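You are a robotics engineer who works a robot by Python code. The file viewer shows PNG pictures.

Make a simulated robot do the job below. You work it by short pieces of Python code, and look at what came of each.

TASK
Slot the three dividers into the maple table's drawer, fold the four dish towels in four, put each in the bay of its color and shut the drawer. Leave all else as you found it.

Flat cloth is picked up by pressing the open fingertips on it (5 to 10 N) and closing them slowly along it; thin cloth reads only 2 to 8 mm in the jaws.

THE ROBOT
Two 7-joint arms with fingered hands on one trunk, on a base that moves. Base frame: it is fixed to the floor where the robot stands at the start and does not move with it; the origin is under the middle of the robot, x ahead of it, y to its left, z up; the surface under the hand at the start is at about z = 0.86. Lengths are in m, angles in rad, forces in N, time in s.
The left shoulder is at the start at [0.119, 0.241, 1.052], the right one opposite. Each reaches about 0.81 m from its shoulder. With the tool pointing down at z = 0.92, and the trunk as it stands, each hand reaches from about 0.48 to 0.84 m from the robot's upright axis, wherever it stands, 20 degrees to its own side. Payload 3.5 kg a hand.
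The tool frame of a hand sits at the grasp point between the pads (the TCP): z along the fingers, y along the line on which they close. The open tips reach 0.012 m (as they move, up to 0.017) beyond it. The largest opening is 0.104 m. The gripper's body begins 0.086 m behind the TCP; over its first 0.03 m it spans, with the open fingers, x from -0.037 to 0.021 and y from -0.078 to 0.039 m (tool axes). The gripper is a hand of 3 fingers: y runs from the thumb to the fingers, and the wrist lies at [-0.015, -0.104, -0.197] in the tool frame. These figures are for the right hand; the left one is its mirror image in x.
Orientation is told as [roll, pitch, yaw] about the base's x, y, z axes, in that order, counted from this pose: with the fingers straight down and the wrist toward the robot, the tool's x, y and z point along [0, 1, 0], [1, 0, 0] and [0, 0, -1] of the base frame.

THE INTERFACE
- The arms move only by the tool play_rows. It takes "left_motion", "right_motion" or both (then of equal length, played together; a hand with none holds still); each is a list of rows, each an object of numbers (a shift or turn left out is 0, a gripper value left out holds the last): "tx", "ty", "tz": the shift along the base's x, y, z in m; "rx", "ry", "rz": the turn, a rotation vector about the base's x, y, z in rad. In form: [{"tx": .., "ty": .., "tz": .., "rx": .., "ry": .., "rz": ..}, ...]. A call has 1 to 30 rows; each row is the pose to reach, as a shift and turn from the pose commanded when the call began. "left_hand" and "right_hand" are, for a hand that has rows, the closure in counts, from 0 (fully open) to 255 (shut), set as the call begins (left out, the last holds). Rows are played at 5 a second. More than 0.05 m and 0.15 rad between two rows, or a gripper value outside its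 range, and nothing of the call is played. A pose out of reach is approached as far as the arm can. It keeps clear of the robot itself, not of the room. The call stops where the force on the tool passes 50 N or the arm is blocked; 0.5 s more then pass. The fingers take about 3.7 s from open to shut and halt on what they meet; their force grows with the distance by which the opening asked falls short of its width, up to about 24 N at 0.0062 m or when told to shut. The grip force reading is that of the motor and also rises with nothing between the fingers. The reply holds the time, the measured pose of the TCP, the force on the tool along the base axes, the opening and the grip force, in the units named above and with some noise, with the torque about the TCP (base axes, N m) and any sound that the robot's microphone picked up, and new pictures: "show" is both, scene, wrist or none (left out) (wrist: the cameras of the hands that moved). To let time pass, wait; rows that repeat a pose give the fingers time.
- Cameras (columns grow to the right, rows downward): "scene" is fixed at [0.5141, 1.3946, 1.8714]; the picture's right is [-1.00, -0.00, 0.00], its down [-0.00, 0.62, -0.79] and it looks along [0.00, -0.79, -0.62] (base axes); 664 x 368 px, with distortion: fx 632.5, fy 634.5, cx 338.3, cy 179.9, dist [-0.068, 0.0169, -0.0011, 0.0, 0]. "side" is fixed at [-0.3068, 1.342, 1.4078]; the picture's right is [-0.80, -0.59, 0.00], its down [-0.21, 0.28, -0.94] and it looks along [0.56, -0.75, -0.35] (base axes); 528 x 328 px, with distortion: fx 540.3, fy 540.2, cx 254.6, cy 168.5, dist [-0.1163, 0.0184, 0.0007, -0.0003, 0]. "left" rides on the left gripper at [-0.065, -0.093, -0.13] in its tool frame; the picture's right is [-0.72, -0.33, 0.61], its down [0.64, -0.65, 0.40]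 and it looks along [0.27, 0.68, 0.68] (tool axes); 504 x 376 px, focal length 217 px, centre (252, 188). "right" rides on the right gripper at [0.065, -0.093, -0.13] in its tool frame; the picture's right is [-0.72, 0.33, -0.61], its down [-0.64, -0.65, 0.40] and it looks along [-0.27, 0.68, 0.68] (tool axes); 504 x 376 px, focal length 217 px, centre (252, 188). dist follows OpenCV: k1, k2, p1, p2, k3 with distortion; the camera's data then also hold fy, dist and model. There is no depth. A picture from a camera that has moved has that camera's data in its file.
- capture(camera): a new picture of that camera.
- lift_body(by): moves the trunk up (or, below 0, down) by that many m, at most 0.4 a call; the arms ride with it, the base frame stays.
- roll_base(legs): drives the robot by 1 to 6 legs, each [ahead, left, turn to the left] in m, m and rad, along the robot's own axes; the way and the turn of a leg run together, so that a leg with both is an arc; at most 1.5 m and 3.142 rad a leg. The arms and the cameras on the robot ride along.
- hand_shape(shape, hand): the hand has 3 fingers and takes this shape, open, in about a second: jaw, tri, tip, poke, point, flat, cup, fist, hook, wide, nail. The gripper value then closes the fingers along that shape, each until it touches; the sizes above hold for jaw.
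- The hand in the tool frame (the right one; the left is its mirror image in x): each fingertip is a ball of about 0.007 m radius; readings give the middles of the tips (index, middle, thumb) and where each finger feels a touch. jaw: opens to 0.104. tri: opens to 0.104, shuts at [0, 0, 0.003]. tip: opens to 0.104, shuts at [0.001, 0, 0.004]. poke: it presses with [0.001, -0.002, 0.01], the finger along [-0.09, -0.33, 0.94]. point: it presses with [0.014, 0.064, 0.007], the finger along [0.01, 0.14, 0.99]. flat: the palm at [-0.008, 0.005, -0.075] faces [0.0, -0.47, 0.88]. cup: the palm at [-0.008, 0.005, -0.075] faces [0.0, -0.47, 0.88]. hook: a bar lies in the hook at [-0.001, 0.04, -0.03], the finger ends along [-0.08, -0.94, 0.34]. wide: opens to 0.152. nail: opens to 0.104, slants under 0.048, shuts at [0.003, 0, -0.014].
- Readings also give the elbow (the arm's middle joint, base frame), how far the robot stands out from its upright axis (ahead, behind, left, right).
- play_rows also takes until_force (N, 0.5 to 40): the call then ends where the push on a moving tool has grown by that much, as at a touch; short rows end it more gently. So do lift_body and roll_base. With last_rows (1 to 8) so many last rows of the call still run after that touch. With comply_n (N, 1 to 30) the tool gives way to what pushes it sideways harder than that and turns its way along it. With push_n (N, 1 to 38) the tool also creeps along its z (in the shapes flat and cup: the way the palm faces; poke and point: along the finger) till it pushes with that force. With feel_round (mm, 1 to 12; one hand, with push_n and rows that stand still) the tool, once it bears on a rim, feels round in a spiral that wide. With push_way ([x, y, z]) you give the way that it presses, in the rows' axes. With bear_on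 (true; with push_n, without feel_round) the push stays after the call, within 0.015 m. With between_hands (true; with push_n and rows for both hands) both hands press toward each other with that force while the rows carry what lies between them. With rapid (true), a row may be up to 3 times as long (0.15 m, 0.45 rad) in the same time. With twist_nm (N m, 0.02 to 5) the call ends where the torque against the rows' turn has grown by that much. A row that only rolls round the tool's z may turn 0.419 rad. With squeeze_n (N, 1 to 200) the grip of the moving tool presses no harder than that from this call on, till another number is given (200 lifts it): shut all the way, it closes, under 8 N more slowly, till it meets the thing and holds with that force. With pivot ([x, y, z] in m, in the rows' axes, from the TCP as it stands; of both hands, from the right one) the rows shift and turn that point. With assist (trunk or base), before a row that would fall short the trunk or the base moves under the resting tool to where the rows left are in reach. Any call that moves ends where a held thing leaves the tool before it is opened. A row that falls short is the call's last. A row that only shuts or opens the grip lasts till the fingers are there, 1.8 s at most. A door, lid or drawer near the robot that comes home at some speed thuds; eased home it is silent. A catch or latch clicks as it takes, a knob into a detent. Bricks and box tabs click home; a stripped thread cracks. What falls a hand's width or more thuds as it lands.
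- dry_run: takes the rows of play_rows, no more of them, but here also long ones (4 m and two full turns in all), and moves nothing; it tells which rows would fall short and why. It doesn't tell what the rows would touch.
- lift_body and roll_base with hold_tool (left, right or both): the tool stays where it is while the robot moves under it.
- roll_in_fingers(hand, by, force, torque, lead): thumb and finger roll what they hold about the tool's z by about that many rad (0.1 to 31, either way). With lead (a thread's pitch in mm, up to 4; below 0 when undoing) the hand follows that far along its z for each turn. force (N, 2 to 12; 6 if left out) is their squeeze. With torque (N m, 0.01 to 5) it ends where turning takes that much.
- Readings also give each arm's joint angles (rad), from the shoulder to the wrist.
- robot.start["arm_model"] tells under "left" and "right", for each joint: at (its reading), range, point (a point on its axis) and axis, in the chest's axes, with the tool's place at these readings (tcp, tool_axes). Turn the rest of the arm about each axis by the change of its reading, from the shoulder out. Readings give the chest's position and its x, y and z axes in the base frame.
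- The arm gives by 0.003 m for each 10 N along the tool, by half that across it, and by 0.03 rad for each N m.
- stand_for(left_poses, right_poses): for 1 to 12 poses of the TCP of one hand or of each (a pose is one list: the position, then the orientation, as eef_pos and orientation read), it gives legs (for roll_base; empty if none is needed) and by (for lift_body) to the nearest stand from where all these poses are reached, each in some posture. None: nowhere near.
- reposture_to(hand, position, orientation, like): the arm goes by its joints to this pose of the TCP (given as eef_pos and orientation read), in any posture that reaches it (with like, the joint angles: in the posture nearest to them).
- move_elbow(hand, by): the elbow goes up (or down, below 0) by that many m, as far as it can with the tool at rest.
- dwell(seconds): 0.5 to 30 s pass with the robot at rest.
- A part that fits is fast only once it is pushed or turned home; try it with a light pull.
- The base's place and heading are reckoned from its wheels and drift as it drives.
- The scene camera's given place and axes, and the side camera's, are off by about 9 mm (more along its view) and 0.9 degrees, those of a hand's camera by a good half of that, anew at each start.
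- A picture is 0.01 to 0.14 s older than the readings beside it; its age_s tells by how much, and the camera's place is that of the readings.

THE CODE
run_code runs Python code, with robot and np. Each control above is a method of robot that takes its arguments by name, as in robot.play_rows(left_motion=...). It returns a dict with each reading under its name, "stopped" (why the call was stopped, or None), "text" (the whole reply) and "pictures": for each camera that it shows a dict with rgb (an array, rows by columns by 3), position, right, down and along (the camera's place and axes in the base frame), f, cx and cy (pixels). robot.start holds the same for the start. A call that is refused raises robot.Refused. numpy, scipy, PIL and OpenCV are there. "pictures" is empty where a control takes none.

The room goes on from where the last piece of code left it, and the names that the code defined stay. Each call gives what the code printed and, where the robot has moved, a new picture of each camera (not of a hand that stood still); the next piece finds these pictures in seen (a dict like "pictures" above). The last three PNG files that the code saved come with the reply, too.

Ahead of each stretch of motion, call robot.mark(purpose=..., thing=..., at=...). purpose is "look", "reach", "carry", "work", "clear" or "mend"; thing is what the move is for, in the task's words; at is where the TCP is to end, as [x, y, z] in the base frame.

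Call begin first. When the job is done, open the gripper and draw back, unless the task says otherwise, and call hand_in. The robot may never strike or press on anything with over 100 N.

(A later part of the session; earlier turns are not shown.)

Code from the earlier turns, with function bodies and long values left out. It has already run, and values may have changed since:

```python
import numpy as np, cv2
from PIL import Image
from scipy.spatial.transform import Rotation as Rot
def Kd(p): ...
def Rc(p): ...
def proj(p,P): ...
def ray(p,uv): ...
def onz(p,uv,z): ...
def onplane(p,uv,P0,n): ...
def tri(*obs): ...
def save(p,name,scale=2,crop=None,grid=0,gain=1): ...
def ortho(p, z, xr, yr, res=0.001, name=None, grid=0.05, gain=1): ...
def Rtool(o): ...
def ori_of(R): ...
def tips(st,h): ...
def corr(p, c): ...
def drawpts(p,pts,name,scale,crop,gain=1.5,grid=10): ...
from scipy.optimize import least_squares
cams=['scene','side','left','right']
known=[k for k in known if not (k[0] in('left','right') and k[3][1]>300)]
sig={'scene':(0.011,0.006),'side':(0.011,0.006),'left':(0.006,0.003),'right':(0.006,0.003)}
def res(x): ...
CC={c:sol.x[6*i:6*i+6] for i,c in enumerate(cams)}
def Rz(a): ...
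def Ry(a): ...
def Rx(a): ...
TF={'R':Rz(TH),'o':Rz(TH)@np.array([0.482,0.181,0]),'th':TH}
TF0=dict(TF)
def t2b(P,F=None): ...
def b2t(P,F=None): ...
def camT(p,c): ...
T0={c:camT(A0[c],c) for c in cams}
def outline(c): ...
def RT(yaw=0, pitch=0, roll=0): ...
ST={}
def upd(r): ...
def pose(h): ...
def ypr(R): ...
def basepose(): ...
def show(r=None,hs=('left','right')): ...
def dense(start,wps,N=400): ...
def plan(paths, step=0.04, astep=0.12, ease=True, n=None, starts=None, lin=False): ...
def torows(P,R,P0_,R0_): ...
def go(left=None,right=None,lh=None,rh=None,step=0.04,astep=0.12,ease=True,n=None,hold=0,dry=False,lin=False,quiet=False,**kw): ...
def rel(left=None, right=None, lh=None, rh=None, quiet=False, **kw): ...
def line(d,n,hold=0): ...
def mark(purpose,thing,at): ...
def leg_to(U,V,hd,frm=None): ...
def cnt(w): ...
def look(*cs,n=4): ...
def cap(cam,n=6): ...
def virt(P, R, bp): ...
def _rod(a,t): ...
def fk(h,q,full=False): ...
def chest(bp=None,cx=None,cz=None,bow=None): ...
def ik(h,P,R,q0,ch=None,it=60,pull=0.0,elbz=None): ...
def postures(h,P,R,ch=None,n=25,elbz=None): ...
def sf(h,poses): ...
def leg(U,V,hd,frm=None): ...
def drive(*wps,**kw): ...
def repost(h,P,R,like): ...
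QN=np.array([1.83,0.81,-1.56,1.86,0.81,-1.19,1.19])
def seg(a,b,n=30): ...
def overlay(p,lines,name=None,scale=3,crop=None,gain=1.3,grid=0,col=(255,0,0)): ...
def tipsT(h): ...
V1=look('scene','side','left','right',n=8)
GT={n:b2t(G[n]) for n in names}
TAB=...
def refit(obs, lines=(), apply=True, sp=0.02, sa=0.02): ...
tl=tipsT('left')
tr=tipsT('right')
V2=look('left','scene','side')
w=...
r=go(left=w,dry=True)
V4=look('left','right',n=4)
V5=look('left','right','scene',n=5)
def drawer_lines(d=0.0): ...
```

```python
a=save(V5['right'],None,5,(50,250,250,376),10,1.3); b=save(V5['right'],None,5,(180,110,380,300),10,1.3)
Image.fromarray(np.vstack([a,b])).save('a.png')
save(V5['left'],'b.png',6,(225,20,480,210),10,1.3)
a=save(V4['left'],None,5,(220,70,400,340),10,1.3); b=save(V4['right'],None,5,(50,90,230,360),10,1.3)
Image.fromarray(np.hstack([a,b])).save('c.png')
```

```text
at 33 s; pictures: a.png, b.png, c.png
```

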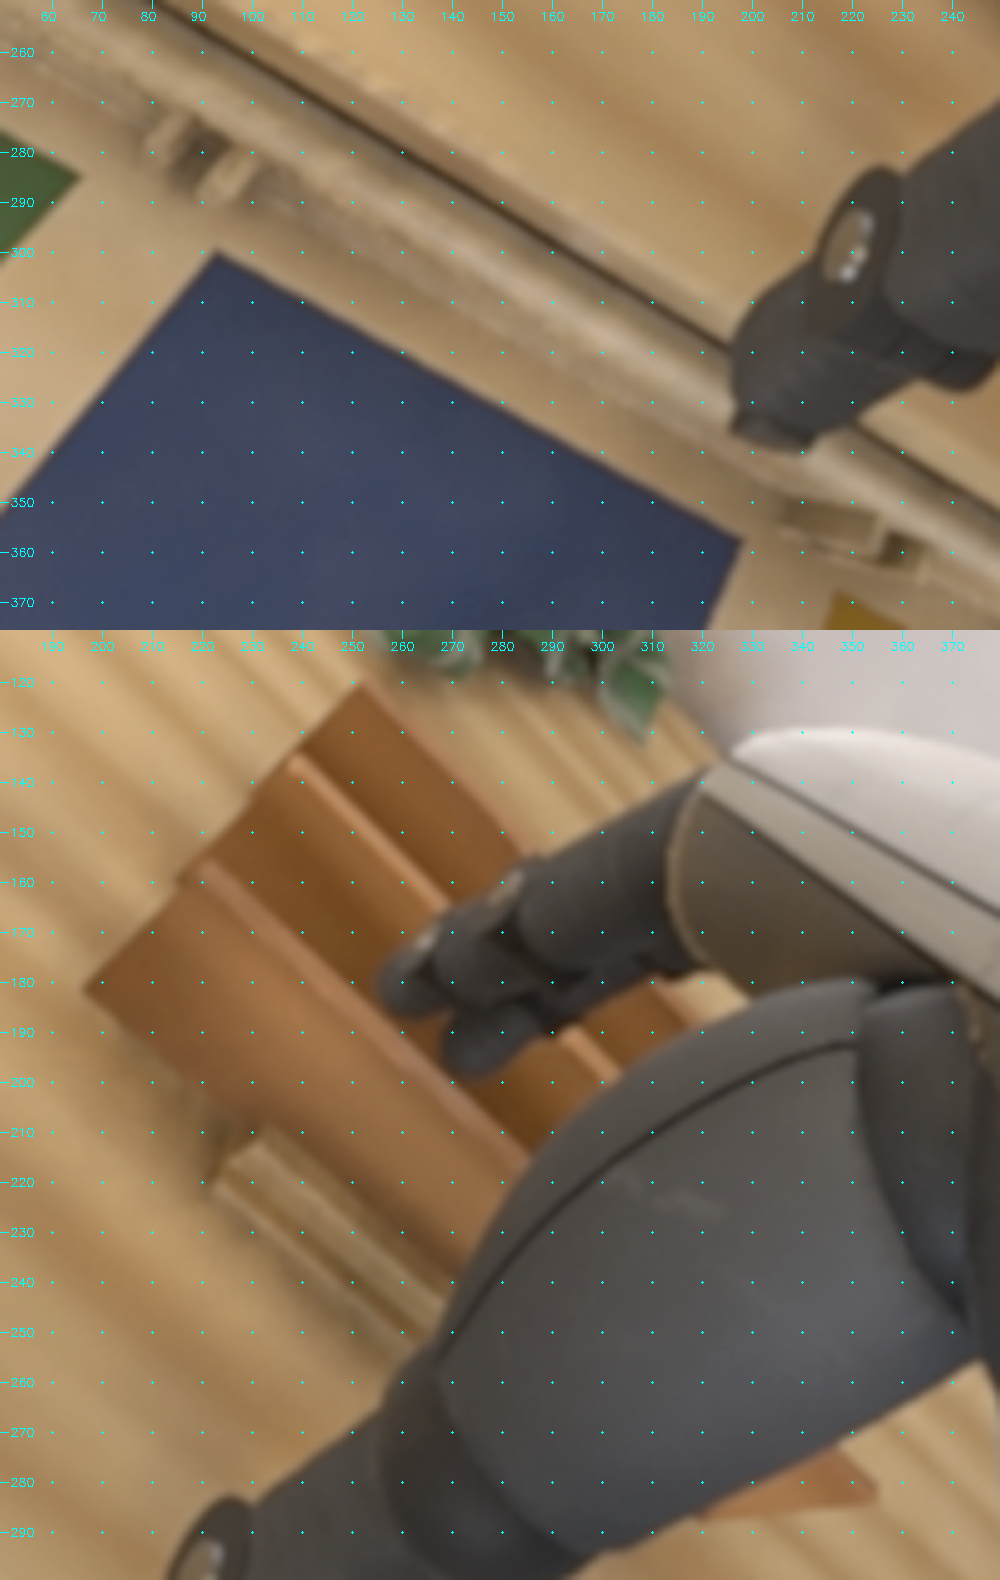

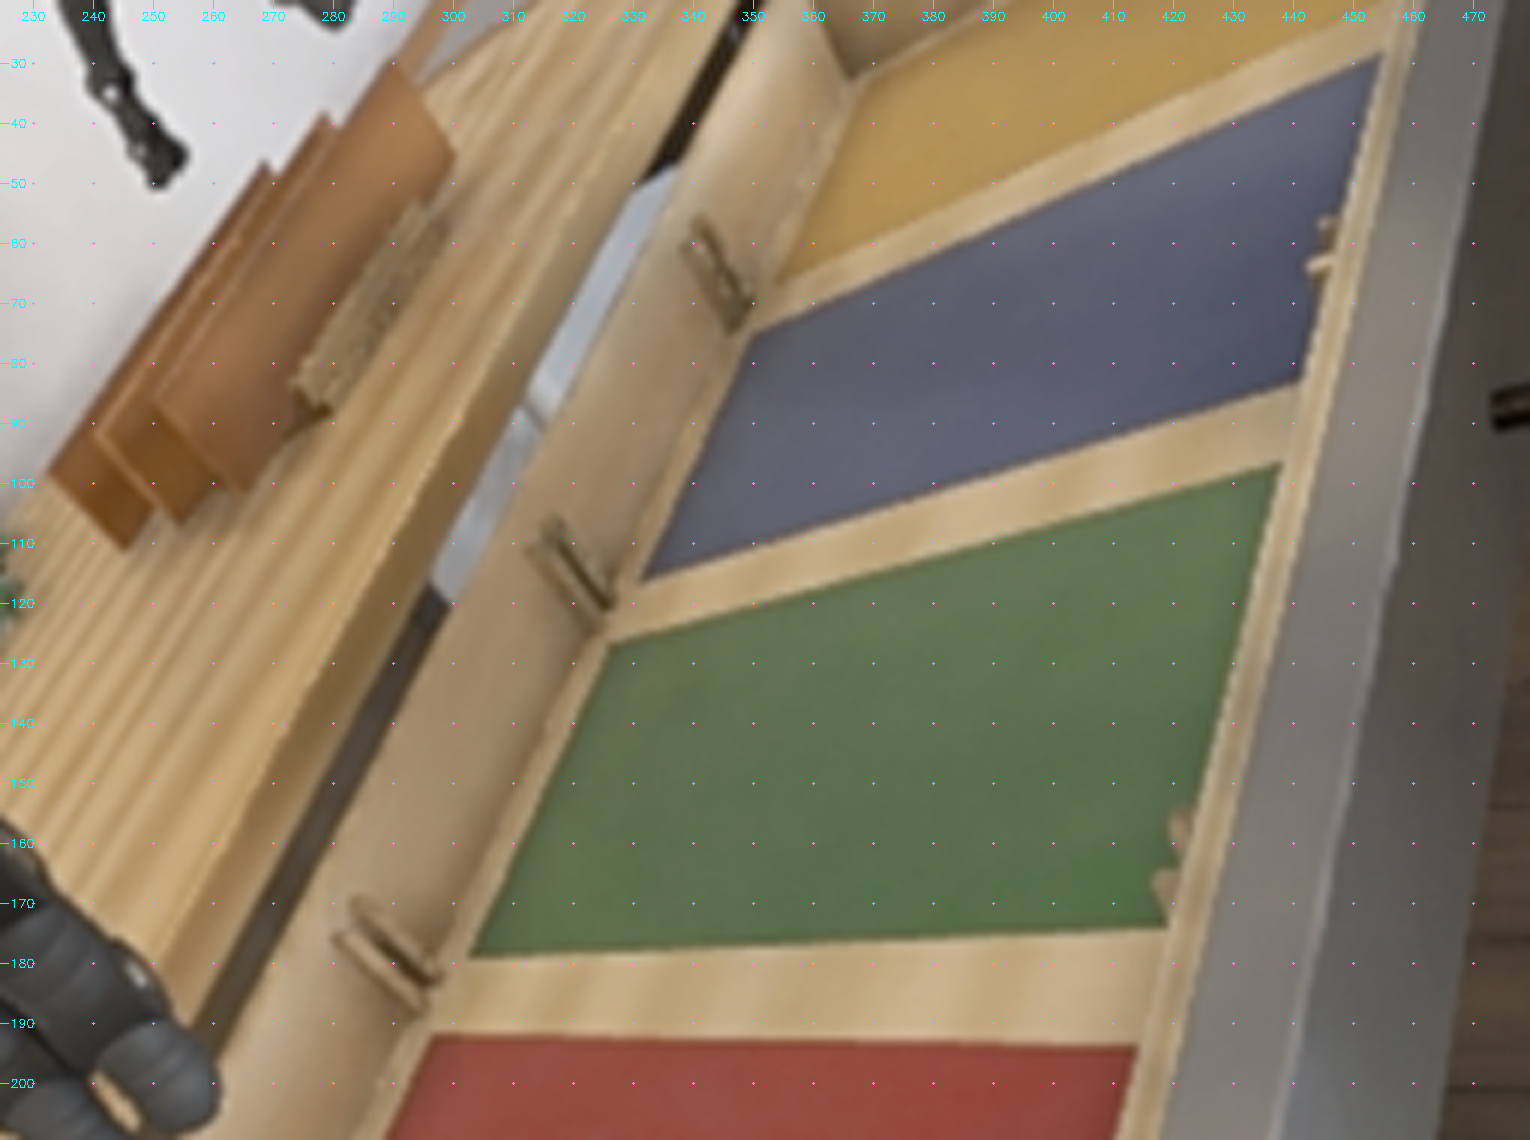

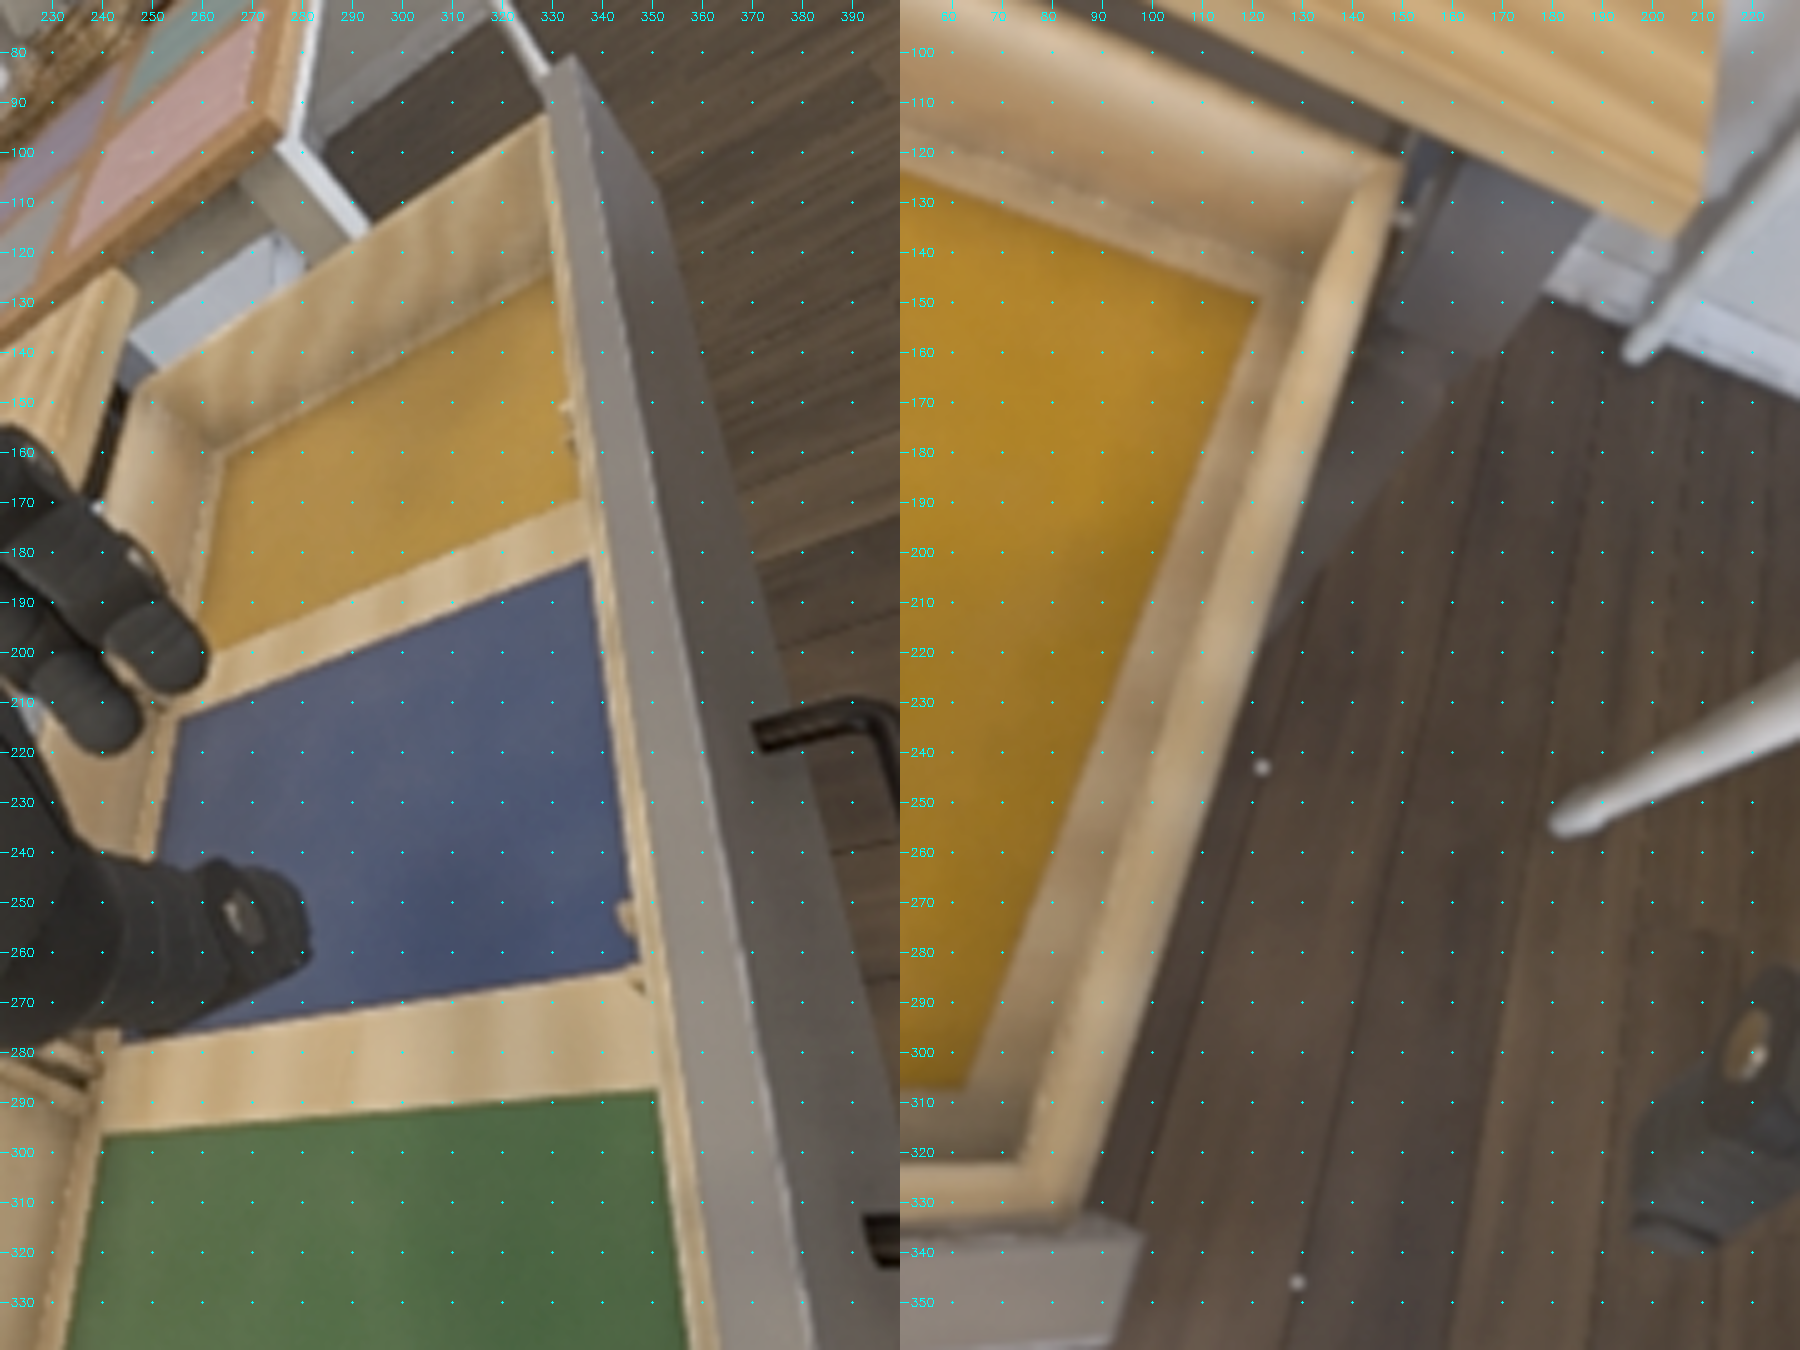

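```python
M0=dict(V0=0,p=0.228,hw=0.094,ub=-0.029,uf=-0.295,zf=0.7365,po=-0.341,pi=-0.324,pz=0.8225,pw=0.472,
 U1=0.139,U2=0.199,U3=0.259,W1=-0.02,W2=-0.021,W3=-0.023,yaw=-0.028,L=0.294,H=0.07,t=0.007,z0=0.8727,hu=0.016,hz=0.7746,hv=0.07,tr=-0.551,tb=0.649,tf=0.0,zt=0.86)
def MP(m,n):
    k=n.split()
    if k[0]=='lin':
        i={'r':1.5,'g':.5,'b':-.5,'y':-1.5}[k[1]]; return np.array([m['ub'] if k[2][0]=='b' else m['uf'],m['V0']+i*m['p']+(m['hw'] if k[2][1]=='l' else -m['hw']),m['zf']])
    if k[0]=='pan': return np.array([m['po'] if k[1]=='o' else m['pi'],m['V0']+(m['pw'] if k[2]=='l' else -m['pw']),m['pz']])
    if k[0]=='div':
        s=0 if k[2][1]=='l' else 1; f={'f':-.5,'m':0,'k':.5}[k[3]]
        return np.array([m['U'+k[1]],m['W'+k[1]],m['z0']+(m['H'] if k[2][0]=='t' else 0)])+Rz(m['yaw'])@np.array([f*m['t'],-s*m['L'],0])
    if k[0]=='h': return np.array([m['hu'] if k[2]=='c' else m['po'],m['V0']+(m['hv'] if k[1]=='l' else -m['hv']),m['hz']])
    if k[0]=='tab': return np.array([m['tb'] if k[1]=='b' else m['tf'],m['tr'],m['zt']])
OB=[]
def add(p,stand,d): 
    for n,uv in d.items(): OB.append((p,stand,n,np.array(uv,float)))
add(T0['scene'],0,{'div 1 tl m':(293.7,104.5),'div 1 bl f':(295.8,126),'div 2 tl m':(274,100.5),'div 3 tl m':(254.5,96.5),'div 3 bl m':(256.3,117.5),'div 2 bl m':(275.8,122),'div 3 tr m':(298,49.5),'div 2 tr m':(315.7,53),'h l c':(327,183),'h r c':(344,153.5),'tab f':(396.3,52.7),'tab b':(223.5,24.5),
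 'lin r br':(319,240.5),'lin g bl':(325,229.3),'lin g br':(348.5,185.5),'lin b bl':(353,177),'lin b br':(373,140.7),'lin y bl':(376.5,134),'lin y br':(392.5,102.7),'pan o l':(419.8,318.5),'pan i l':(411.5,316.5),'pan o r':(492.8,91.3),'pan i r':(486.5,90.5),'h l o':(457.5,212.5),'h r o':(467.5,180)})
add(T0['side'],0,{'div 3 bl k':(255.6,133.3),'div 2 bl k':(265,137.5),'div 1 br f':(343.5,129.5),'h l c':(275.5,188),'h r c':(310.5,178.5),'lin r br':(234,218.3),'lin g bl':(246.5,215),'lin g br':(297,200.3),'lin b bl':(307,197.3),'lin b br':(352,184.7),'lin y bl':(360.5,182.3),'lin y br':(397.5,172),'pan o l':(222.5,259.5),'pan i l':(218,256.3),'h l o':(358.5,232.3),'tab f':(417.3,132)})
add(T0['right'],0,{'div 1 tl m':(127.8,1.5),'div 1 bl f':(114,58.5),'div 2 tl f':(176,14),'div 3 tl f':(211.5,22.5),'div 1 br f':(250,260.8)})
add(T0['left'],0,{'div 1 bl f':(444.5,25.3),'h l c':(414.5,189)})
add(V1['left'],1,{'div 1 bl f':(225.3,90),'div 1 tl f':(203,66.5),'h r c':(284.7,123.3)})
add(V1['right'],1,{'tab b':(324.5,69)})
add(V2['left'],2,{'div 1 tl f':(259.7,141.5),'div 1 tr f':(403.3,0.3),'div 1 br f':(439,32),'h r c':(355.3,204.7)})
add(V4['left'],2,{'lin b br':(255,213),'lin g br':(240,296.7),'lin y br':(264.7,161.3),'pan o r':(334,81),'pan i r':(328.3,84.3),'h r o':(371,217),'h l o':(393.5,317.7)})
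add(V4['right'],2,{'lin y br':(121.7,149),'lin y fr':(63,307.5),'pan i r':(98.3,336.5),'pan o r':(91.5,358),'tab f':(208.5,130.5)})
add(V5['right'],3,{'lin g br':(65.7,285),'lin b bl':(92.7,299.7),'lin b br':(198.5,357.5),'lin y bl':(216.3,368),'div 1 bl f':(195.8,181),'div 1 tl m':(220.3,156.7),'div 2 tl m':(238.5,135.7),'div 3 tl f':(251.7,120),'div 1 tr f':(355,284),'div 2 bl f':(214.3,159.7)})
add(V5['left'],3,{'lin r br':(296.3,192),'lin g bl':(302.7,179.2),'lin g br':(326,127),'lin b bl':(331,116.5),'lin b br':(349.7,75),'lin y bl':(353.5,67.7),'lin y br':(368,33.5),'div 3 bl f':(245.3,111),'div 2 bl f':(255,107),'div 1 bl f':(265,102),'div 1 br f':(300.5,45.3),'div 1 tr m':(290.3,29.5),'div 2 tr m':(279,38.3),'div 3 tr m':(269,46.3),'pan i l':(385.3,347.5),'pan o l':(407.5,358.5),'h l o':(473.5,88),'h r o':(483.3,34.7)})
# fingertips
KN=[(T0[c],0,b2t(P,TF0),np.array(uv,float)) for c,p,P,uv in known]
KN+=[(V1['scene'],1,tl[2],(471,141.5)),(V1['scene'],1,tr[2],(510.5,55)),(V1['side'],1,tl[2],(381.5,159.5)),(V1['side'],1,tl[1],(345.5,148.5))]
tr5=tipsT('right'); KN+=[(V5['left'],3,tr5[2],(280.5,21.3)),(V5['left'],3,tr5[0],(251,48))]
keys=list(M0); cen={0:(-0.482,-0.183),1:(-0.81,-0.2),2:(-0.81,-0.2),3:(-0.63,0)}
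def mv(d,s,P): c=np.r_[cen[s],0]; return (np.asarray(P)-c)@Rz(d[s][2]).T+c+[d[s][0],d[s][1],0]
def mvp(d,s,p):
    q=dict(p); q['position']=mv(d,s,p['position'])
    for k in('right','down','along'): q[k]=Rz(d[s][2])@p[k]
    return q
def unpack(x): return {c:x[6*i:6*i+6] for i,c in enumerate(cams)},x[24:36].reshape(4,3),dict(zip(keys,x[36:]))
def res2(x,rep=False):
    dc,d,m=unpack(x); r=[]
    for c in cams: t=CC[c]+dc[c]; r+=list(t[:3]/sig[c][0])+list(t[3:]/sig[c][1])
    r+=list((d/0.02).ravel())+[m['V0']/1e-4,m['tf']/1e-4,(m['zt']-0.86)/0.003,(m['t']-0.007)/0.002]
    for p,s,n,uv in OB:
        e=proj(mvp(d,s,corr(p,dc[p['name']])),MP(m,n))-uv; r+=list(e/0.5)
        if rep and np.abs(e).max()>0.9: print(p['name'],s,n,e.round(1))
    for p,s,P,uv in KN:
        e=proj(mvp(d,0 if p['name'] in('scene','side') else s,corr(p,dc[p['name']])),mv(d,s,P))-uv; r+=list(e/0.8)
        if rep and np.abs(e).max()>0.9: print('tip',p['name'],s,e.round(1))
    return np.array(r)
sol=least_squares(res2,np.r_[np.zeros(36),list(M0.values())],loss='soft_l1',x_scale=0.001)
dc,dd,m1=unpack(sol.x); res2(sol.x,True)
print({c:(CC[c]+dc[c]).round(4) for c in cams}); print(dd); print({k:round(v,4) for k,v in m1.items()})
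```

```text
right 3 lin y bl [ 1.1 -0.2]
left 3 lin y br [ 1.3 -0.2]
{'scene': array([-0.0182, -0.0032, -0.0015,  0.002 ,  0.002 , -0.0093]), 'side': array([ 0.005 ,  0.0021, -0.0026, -0.0022,  0.0036, -0.0009]), 'left': array([-0.0057,  0.0011,  0.0016,  0.0003,  0.0033, -0.0003]), 'right': array([-0.0011, -0.003 ,  0.0061,  0.0025, -0.0011,  0.0076])}
[[ 0.0026  0.0009 -0.0033]
 [-0.0036  0.0048 -0.0108]
 [ 0.0019 -0.0011 -0.0022]
 [ 0.0076 -0.0015 -0.0018]]
{'V0': np.float64(-0.0), 'p': np.float64(0.2285), 'hw': np.float64(0.0942), 'ub': np.float64(-0.0276), 'uf': np.float64(-0.2948), 'zf': np.float64(0.7385), 'po': np.float64(-0.3422), 'pi': np.float64(-0.3241), 'pz': np.float64(0.8256), 'pw': np.float64(0.4757), 'U1': np.float64(0.1457), 'U2': np.float64(0.2057), 'U3': np.float64(0.2657), 'W1': np.float64(-0.02), 'W2': np.float64(-0.0221), 'W3': np.float64(-0.024), 'yaw': np.float64(-0.0308), 'L': np.float64(0.2954), 'H': np.float64(0.0699), 't': np.float64(0.0041), 'z0': np.float64(0.8735), 'hu': np.float64(0.0184), 'hz': np.float64(0.7756), 'hv': np.float64(0.07), 'tr': np.float64(-0.5576), 'tb': np.float64(0.655), 'tf': np.float64(-0.0), 'zt': np.float64(0.8577)}
at 33 s; pictures: none, as the robot has not moved
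```

```python
def res3(x):
    dc,d,m=unpack(x); return np.r_[res2(x),(m['hu']-m['po']-0.355)/0.001,(m['hz']-0.774)/0.001,(m['zt']-0.86)/0.002]
sol=least_squares(res3,sol.x,loss='soft_l1',x_scale=0.001)
dc,dd,m1=unpack(sol.x); res2(sol.x,True)
print({c:(CC[c]+dc[c]).round(4) for c in cams}); print(dd); print({k:round(float(v),4) for k,v in m1.items()})
def shiftF(F,d,s):
    # new table coords = mv(old)
    o=t2b((np.zeros(3)-np.r_[cen[s],0]-[d[s][0],d[s][1],0])@Rz(d[s][2])+np.r_[cen[s],0],F)
    F['th']-=d[s][2]; F['R']=Rz(F['th']); F['o']=o
shiftF(TF0,dd,0); shiftF(TF,dd,3)
for c in cams: CC[c]=CC[c]+dc[c]
show()
yd=np.degrees(m1['yaw'])
DC={i:(MP(m1,'div %d tl m'%i)+MP(m1,'div %d tr m'%i))/2 for i in (1,2,3)}; print(DC,yd)
for i in (1,3):
    go(right=[(DC[i]+[0,0,0.05],RT(yd)),(DC[i]+[0,0,-0.02],None),(DC[i]+[0,0,0.04],None)],dry=True)
```

```text
right 3 lin y bl [ 1.1 -0.1]
left 3 lin y br [ 1.3 -0.2]
{'scene': array([-0.0178, -0.0031, -0.0014,  0.0019,  0.0027, -0.0088]), 'side': array([ 0.005 ,  0.0024, -0.0028, -0.0028,  0.0037, -0.0008]), 'left': array([-0.0057,  0.001 ,  0.0015,  0.0003,  0.0034, -0.0003]), 'right': array([-0.0007, -0.003 ,  0.0061,  0.0024, -0.001 ,  0.0076])}
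[[ 0.003   0.0009 -0.0034]
 [-0.0032  0.0048 -0.0108]
 [ 0.0025 -0.0012 -0.0023]
 [ 0.008  -0.0013 -0.0022]]
{'V0': -0.0, 'p': 0.2285, 'hw': 0.0942, 'ub': -0.0271, 'uf': -0.2942, 'zf': 0.7385, 'po': -0.3416, 'pi': -0.3235, 'pz': 0.8255, 'pw': 0.4758, 'U1': 0.1461, 'U2': 0.206, 'U3': 0.2661, 'W1': -0.02, 'W2': -0.0221, 'W3': -0.0241, 'yaw': -0.0308, 'L': 0.2954, 'H': 0.0699, 't': 0.0041, 'z0': 0.8734, 'hu': 0.0183, 'hz': 0.7755, 'hv': 0.0701, 'tr': -0.5573, 'tb': 0.6548, 'tf': -0.0, 'zt': 0.8583}
t=33.3 stopped=None base [-0.622  0.004 24.988] chest z 1.056
  left [-0.2807  0.4414  0.9939] [-39.8  15.    0. ] F [-0.5  0.7  1.1] w 0.0323 gf 0.1 elb [-0.67  0.56  1.12] q [-0.32, 1.85, 0.81, 1.94, -0.72, 0.92, 2.4]
  right [ 0.0278 -0.0623  1.0198] [ 0.2 -0.1 -0. ] F [ 0.4 -0.9  0.6] w 0.1037 gf 0.1 elb [-0.15 -0.32  1.09] q [2.01, 1.03, -1.2, 1.9, 1.18, -1.82, 1.15]
{1: array([ 0.1415, -0.1677,  0.9434]), 2: array([ 0.2015, -0.1698,  0.9434]), 3: array([ 0.2615, -0.1717,  0.9434])} -1.7629218212174451
10 rows: every row is in reach
right fingertips at the last pose, as now bent (base frame): [[0.648, -0.204, 0.981], [0.643, -0.221, 0.98], [0.537, -0.168, 0.981]]
14 rows: every row is in reach
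right fingertips at the last pose, as now bent (base frame): [[0.761, -0.247, 0.981], [0.755, -0.264, 0.98], [0.649, -0.211, 0.981]]
at 33 s; pictures: scene, side
```

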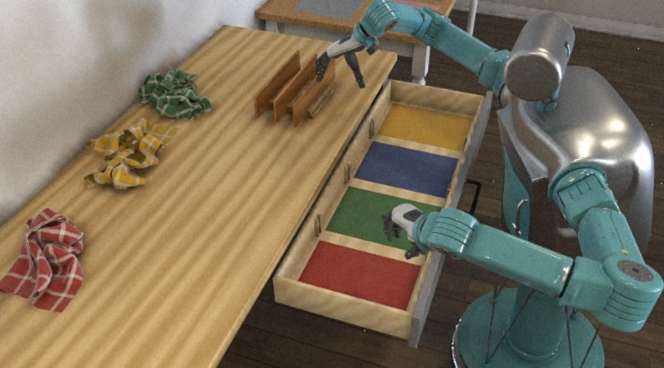

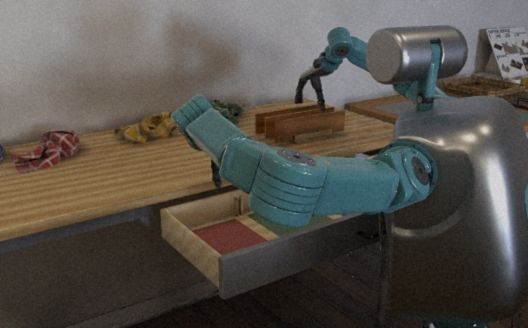

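```python
g=DC[1]+[0,0.001,-0.016]
mark('reach','first divider',g)
go(right=[(g+[-0.03,0.025,0.07],RT(yd)),(g+[0,0,0.035],None)],rh=cnt(0.028),n=11)
print(ST['right_fingertips'])
V6=look('right',n=4)
def divlines(m,i):
    c=[MP(m,'div %d %s'%(i,s)) for s in('tl m','tr m','br f','bl f')]
    return [seg(c[k],c[(k+1)%4],12) for k in range(4)]
overlay(V6['right'],divlines(m1,1)+divlines(m1,2)[:1]+divlines(m1,3)[:1],'a.png',3,None,1.2,20,(0,0,255))
```

```text
t=36.0 stopped=None base [-0.622  0.004 24.988] chest z 1.0556
  right [ 0.1422 -0.1664  0.9621] [-1.7 -0.1  0.1] F [0.3 0.  0.4] w 0.026 gf 0.0 elb [-0.17 -0.35  1.06] q [1.89, 1.15, -1.25, 1.51, 1.1, -1.46, 0.77]
  | right joints allow a turn about the tool's z of: [1.745, -1.571]
[[0.0062, 0.0214, 0.0036], [-0.0116, 0.0204, 0.004], [0.0002, -0.0218, 0.0029]]
at 36 s; pictures: scene, right, side, a.png
```

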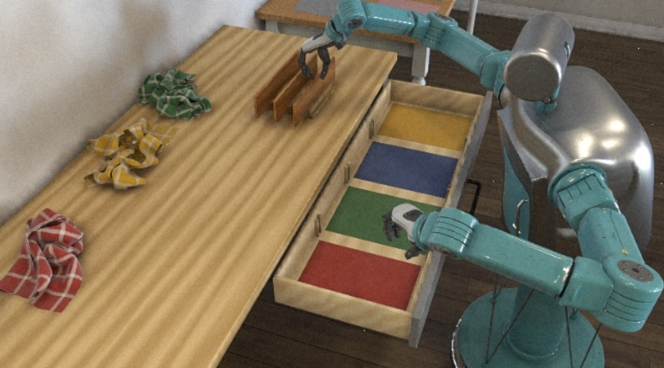

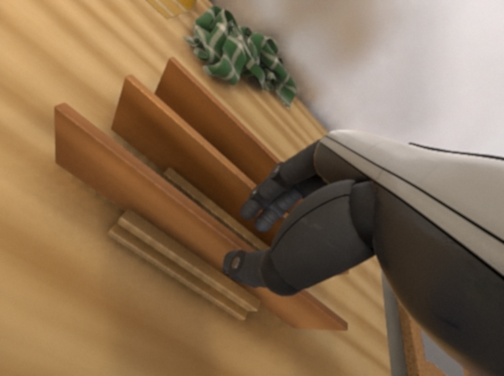

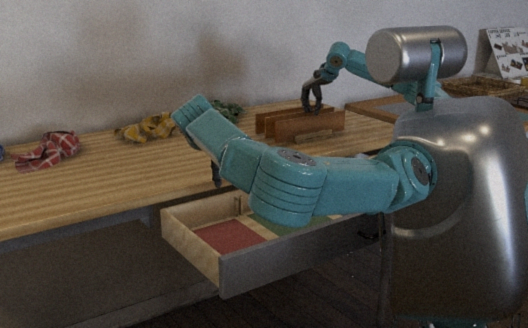

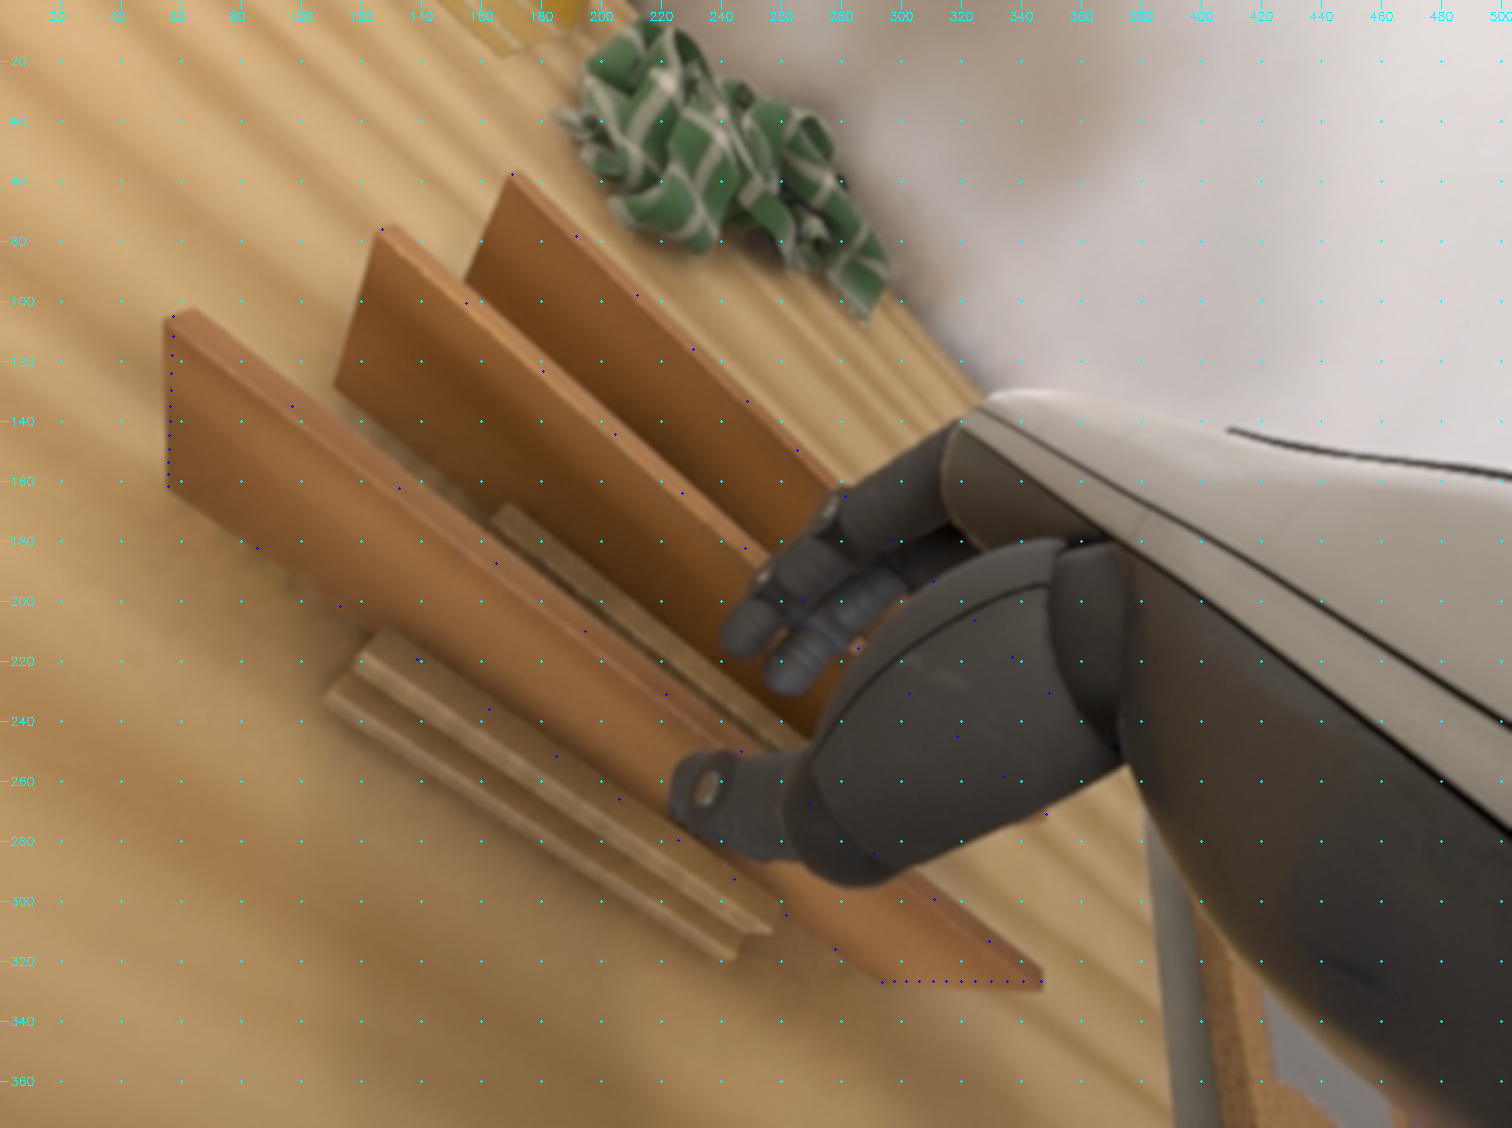

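```python
for uv in [(54.5,106),(64,102),(347,329.7),(347.5,323)]: print(onz(V6['right'],uv,0.9434))
g=DC[1]+[0.0005,0.0005,-0.017]
mark('reach','first divider',g)
go(right=[(g,RT(yd))],n=3,quiet=True)
rel(right=[(0,0,0)]*2,rh=255)
print(ST['right_fingertips'])
mark('carry','first divider',(-0.161,0.2285,0.79))
rel(right=[(0,0,0.008),(0,0,0.022),(0,0,0.04),(-0.005,0,0.055)])
```

```text
[ 0.1441 -0.02    0.9434]
[ 0.1505 -0.0202  0.9434]
[ 0.1346 -0.316   0.9434]
[ 0.1409 -0.3167  0.9434]
t=38.8 stopped=None base [-0.622  0.004 24.988] chest z 1.0556
  right [ 0.1417 -0.1671  0.9264] [-1.6 -0.   0. ] F [ 2.2 -0.8  0.2] w 0.0015 gf 23.8 elb [-0.17 -0.35  1.05] q [1.8, 1.18, -1.26, 1.56, 1.08, -1.39, 0.81]
  | right_touch: [[0.0068, 0.0024, 0.004], [-0.0094, 0.003, 0.0042], [0.0015, -0.0053, 0.0039]]
  | right joints allow a turn about the tool's z of: [1.745, -1.571]
[[0.0073, 0.007, 0.0045], [-0.0109, 0.0078, 0.0042], [0.0013, -0.0101, 0.0027]]
t=40.1 stopped=None base [-0.622  0.004 24.988] chest z 1.0556
  right [ 0.1367 -0.1673  0.9818] [-1.6  0.2 -0.3] F [ 1.   0.1 -1.4] w 0.0013 gf 24.3 elb [-0.16 -0.34  1.07] q [1.9, 1.14, -1.21, 1.52, 1.1, -1.52, 0.75]
  | right_touch: [[0.007, 0.0033, 0.0042], [-0.0103, 0.0031, 0.0042], [0.0012, -0.0058, 0.0024]]
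  | right joints allow a turn about the tool's z of: [1.745, -1.396]
at 40 s; pictures: scene, right, side
```

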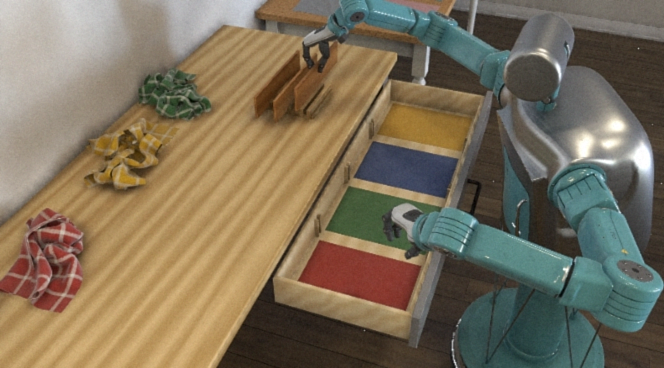

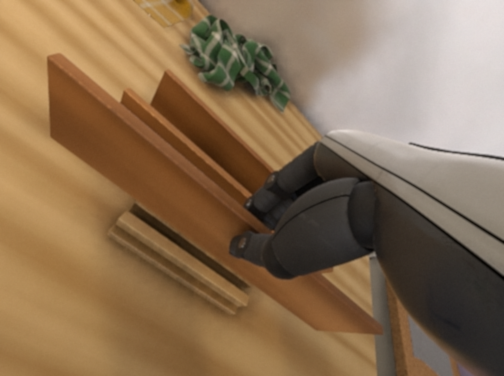

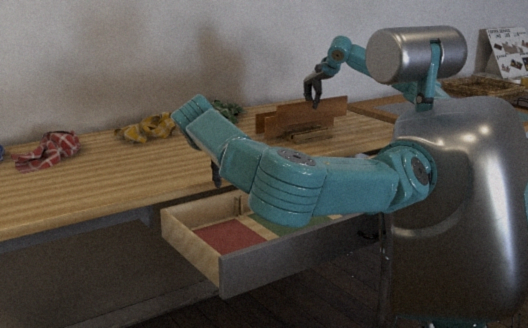

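```python
V7=look('right','scene','side','left',n=5)
Ld,Hd,Td=0.2955,0.070,0.008
def dcorn(x):
    # divider corners in the tool frame; x: shift(3), rotvec(3); +x end = 'l', -y face = 'f'
    o={}
    for a,zz in(('t',-0.017),('b',-0.017+Hd)):
        for b,xx in(('l',Ld/2),('r',-Ld/2)):
            for c,yy in(('f',-Td/2),('k',Td/2),('m',0)):
                o[a+b+c]=Rot.from_rotvec(x[3:]).apply(np.array([xx,yy,zz])-[0,0,0.004])+[0,0,0.004]+x[:3]
    return o
def dworld(x,h='right'):
    P,R=pose(h); return {k:R@v+P for k,v in dcorn(x).items()}
xd=np.array([0,-0.0013,0,0,0,0.])
def dshow(V,x,name):
    W=dworld(x); pts=[W[k] for k in('tlf','tlk','blf','brf','trf','trk')]
    a=overlay(V['right'],pts,None,6,(30,40,110,160),1.3,10,(0,0,255)); b=overlay(V['right'],pts,None,6,(290,256,400,376),1.3,10,(0,0,255))
    Image.fromarray(np.hstack([a,b])).save(name)
dshow(V7,xd,'a.png')
W=dworld(xd); pts=[W[k] for k in('tlm','blm','brm','trm')]
a=overlay(V7['scene'],pts,None,8,(270,20,360,130),1.3,10,(0,0,255)); b=overlay(V7['left'],pts,None,8,(220,0,310,110),1.3,10,(0,0,255))
Image.fromarray(np.hstack([a,b])).save('b.png')
```

```text
at 40 s; pictures: a.png, b.png
```

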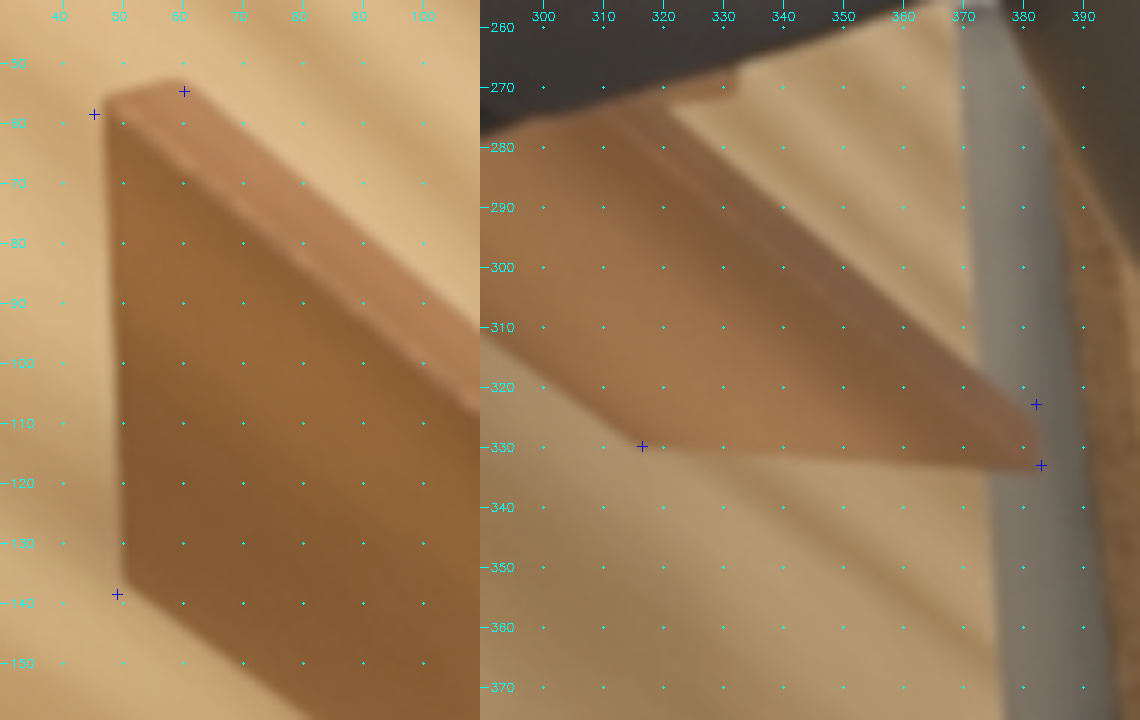

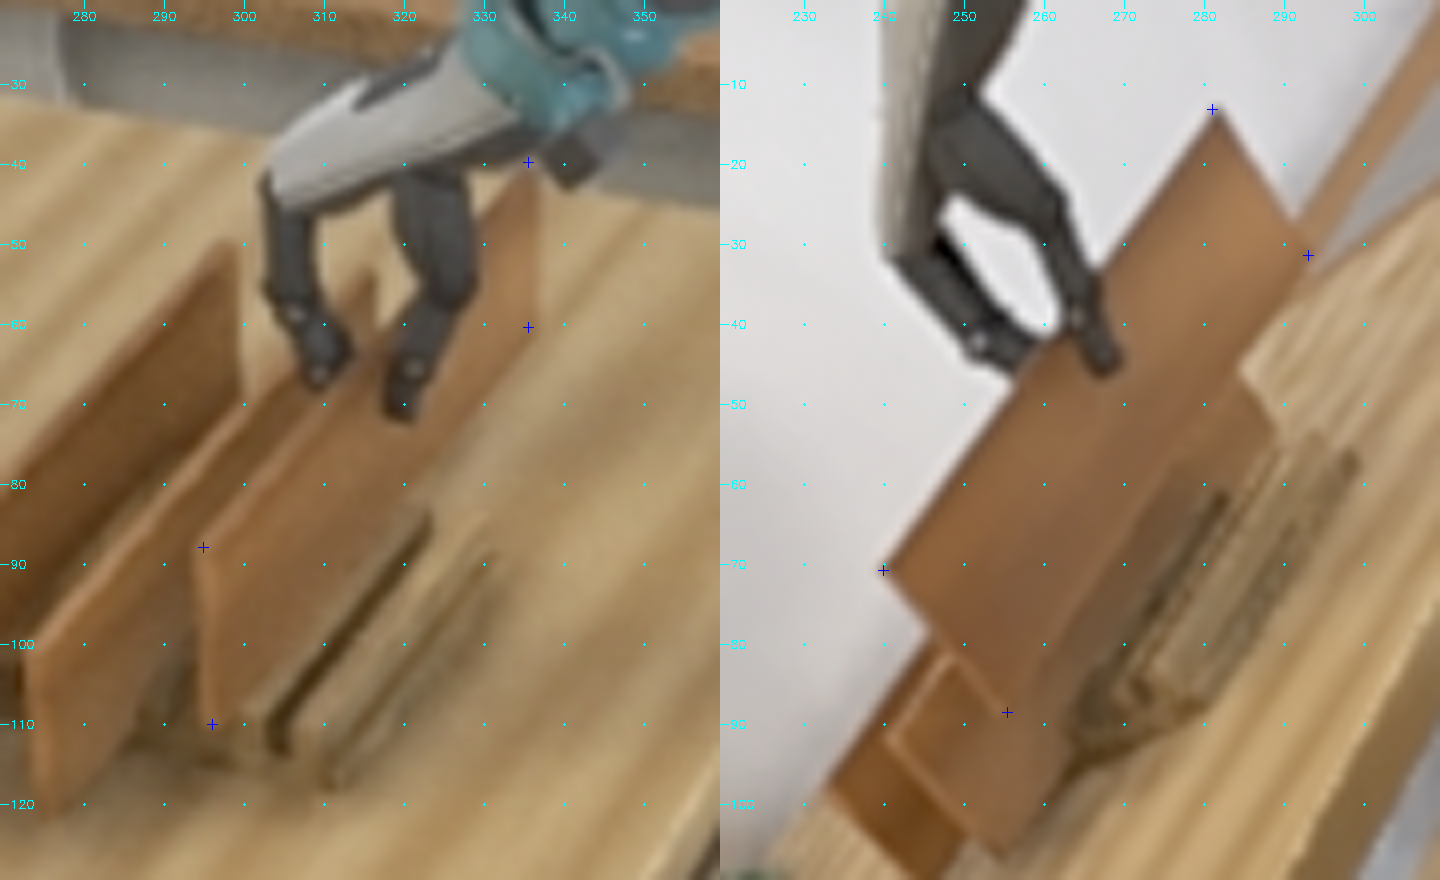

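```python
def dfit(obs):
    def r(x):
        W=dworld(x); e=[(x[1]+0.0013)/0.001,x[2]/0.003,x[3]/0.1,x[4]/0.05,x[5]/0.05]
        for p,k,uv in obs: e+=list((proj(p,W[k])-uv)/(0.7 if p['name']=='right' else 0.7))
        return e
    s=least_squares(r,np.array([0,-0.0013,0,0,0,0.]),x_scale=0.001); print('in hand',s.x.round(4),'res',(s.fun[5:]*0.7).round(1)); return s.x
Td=0.007
p=V7['right']
xd=dfit([(p,'tlf',(46.7,55.8)),(p,'tlk',(60,52.3)),(p,'blf',(50,136.7)),(p,'brf',(316.5,330)),(p,'trf',(382.5,334.3)),(p,'trk',(382.5,324.5))])
def dtarget(x,V,zb,U=-0.1607,yaw=90):
    R=RT(yaw)@Rot.from_rotvec(x[3:]).as_matrix().T; c=dcorn(x); mid=(c['blm']+c['brm'])/2
    return np.array([U,V,zb])-R@mid,R
Pt,Rt=dtarget(xd,0.2285,0.822); print(Pt,ypr(Rt))
w=[((0.05,-0.13,0.985),RT(12)),((-0.10,0.06,0.965),RT(62)),(Pt+[0,0,0.055],Rt),(Pt,Rt)]
r=go(right=w,dry=True)
if 'every row' in r['text']:
    mark('carry','first divider',Pt-[0,0,0.084]); go(right=w)
    V8=look('right','left','scene',n=5)
```

```text
in hand [ 0.     -0.0016 -0.0007 -0.0043  0.0057  0.0043] res [-0.   0.   0.   0.2 -0.1 -0.4 -0.2  0.   0.4 -0.5 -0.2  0.4]
[-0.1607  0.2302  0.8743] [90.2436 -0.2458 -0.3248]
18 rows: every row is in reach
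right fingertips at the last pose, as now bent (base frame): [[0.432, 0.294, 0.87], [0.448, 0.29, 0.87], [0.432, 0.277, 0.871]]
t=44.1 stopped=None base [-0.622  0.004 24.988] chest z 1.0563
  right [-0.1608  0.2305  0.8739] [90.1 -0.4 -0.1] F [ 0.5 -0.9 -0.7] w 0.0013 gf 23.7 elb [-0.11 -0.15  1.02] q [1.72, 0.45, -1.35, 1.84, 1.35, -1.14, 0.25]
  | right_touch: [[0.0076, 0.0029, 0.0037], [-0.0089, 0.0035, 0.0043], [0.0014, -0.0054, 0.002]]
  | right joints allow a turn about the tool's z of: [3.142, -2.443]
at 44 s; pictures: scene, right, side
```

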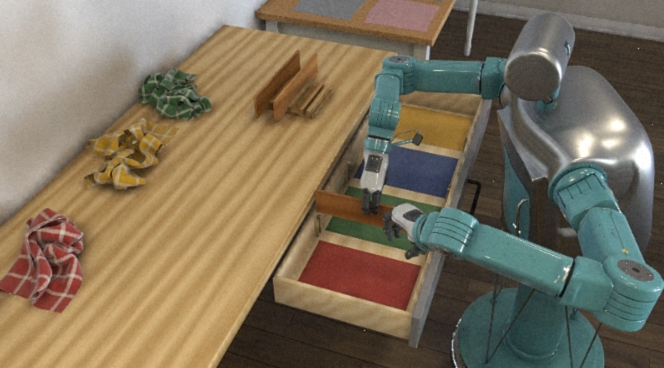

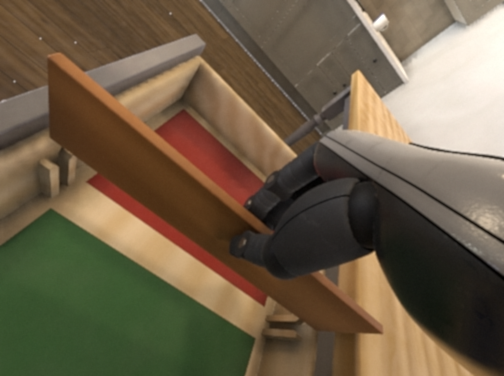

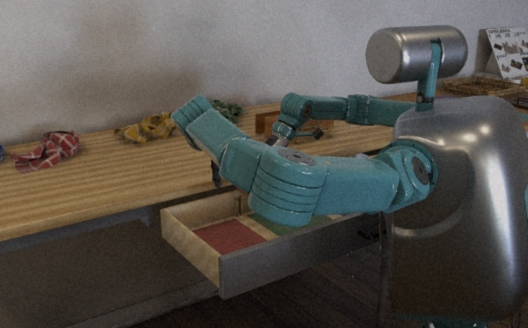

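```python
def slotshow(V,x,Vs,name,c1=(20,110,120,230),c2=(235,266,345,376)):
    W=dworld(x); L=[]
    for k in('blf','blk','brf','brk'):
        a=W[k]; L+= [seg(a,[a[0],a[1],0.7385],10),np.array([a[0],a[1],0.797])]
    for s in(-1,1):
        for u in(-0.0271,-0.2942): L.append(np.array([u,Vs+s*0.02,0.7385]))
    a=overlay(V['right'],L,None,8,c1,1.5,10,(0,0,255)); b=overlay(V['right'],L,None,8,c2,1.5,10,(0,0,255))
    H=max(a.shape[0],b.shape[0]); pad=lambda i:np.pad(i,((0,H-i.shape[0]),(0,0),(0,0)))
    Image.fromarray(np.hstack([pad(a),pad(b)])).save(name); return L
L=slotshow(V8,xd,0.2285,'a.png')
overlay(V8['left'],L,'b.png',7,(260,110,450,210),1.3,10,(0,0,255));
```

```text
at 44 s; pictures: a.png, b.png
```

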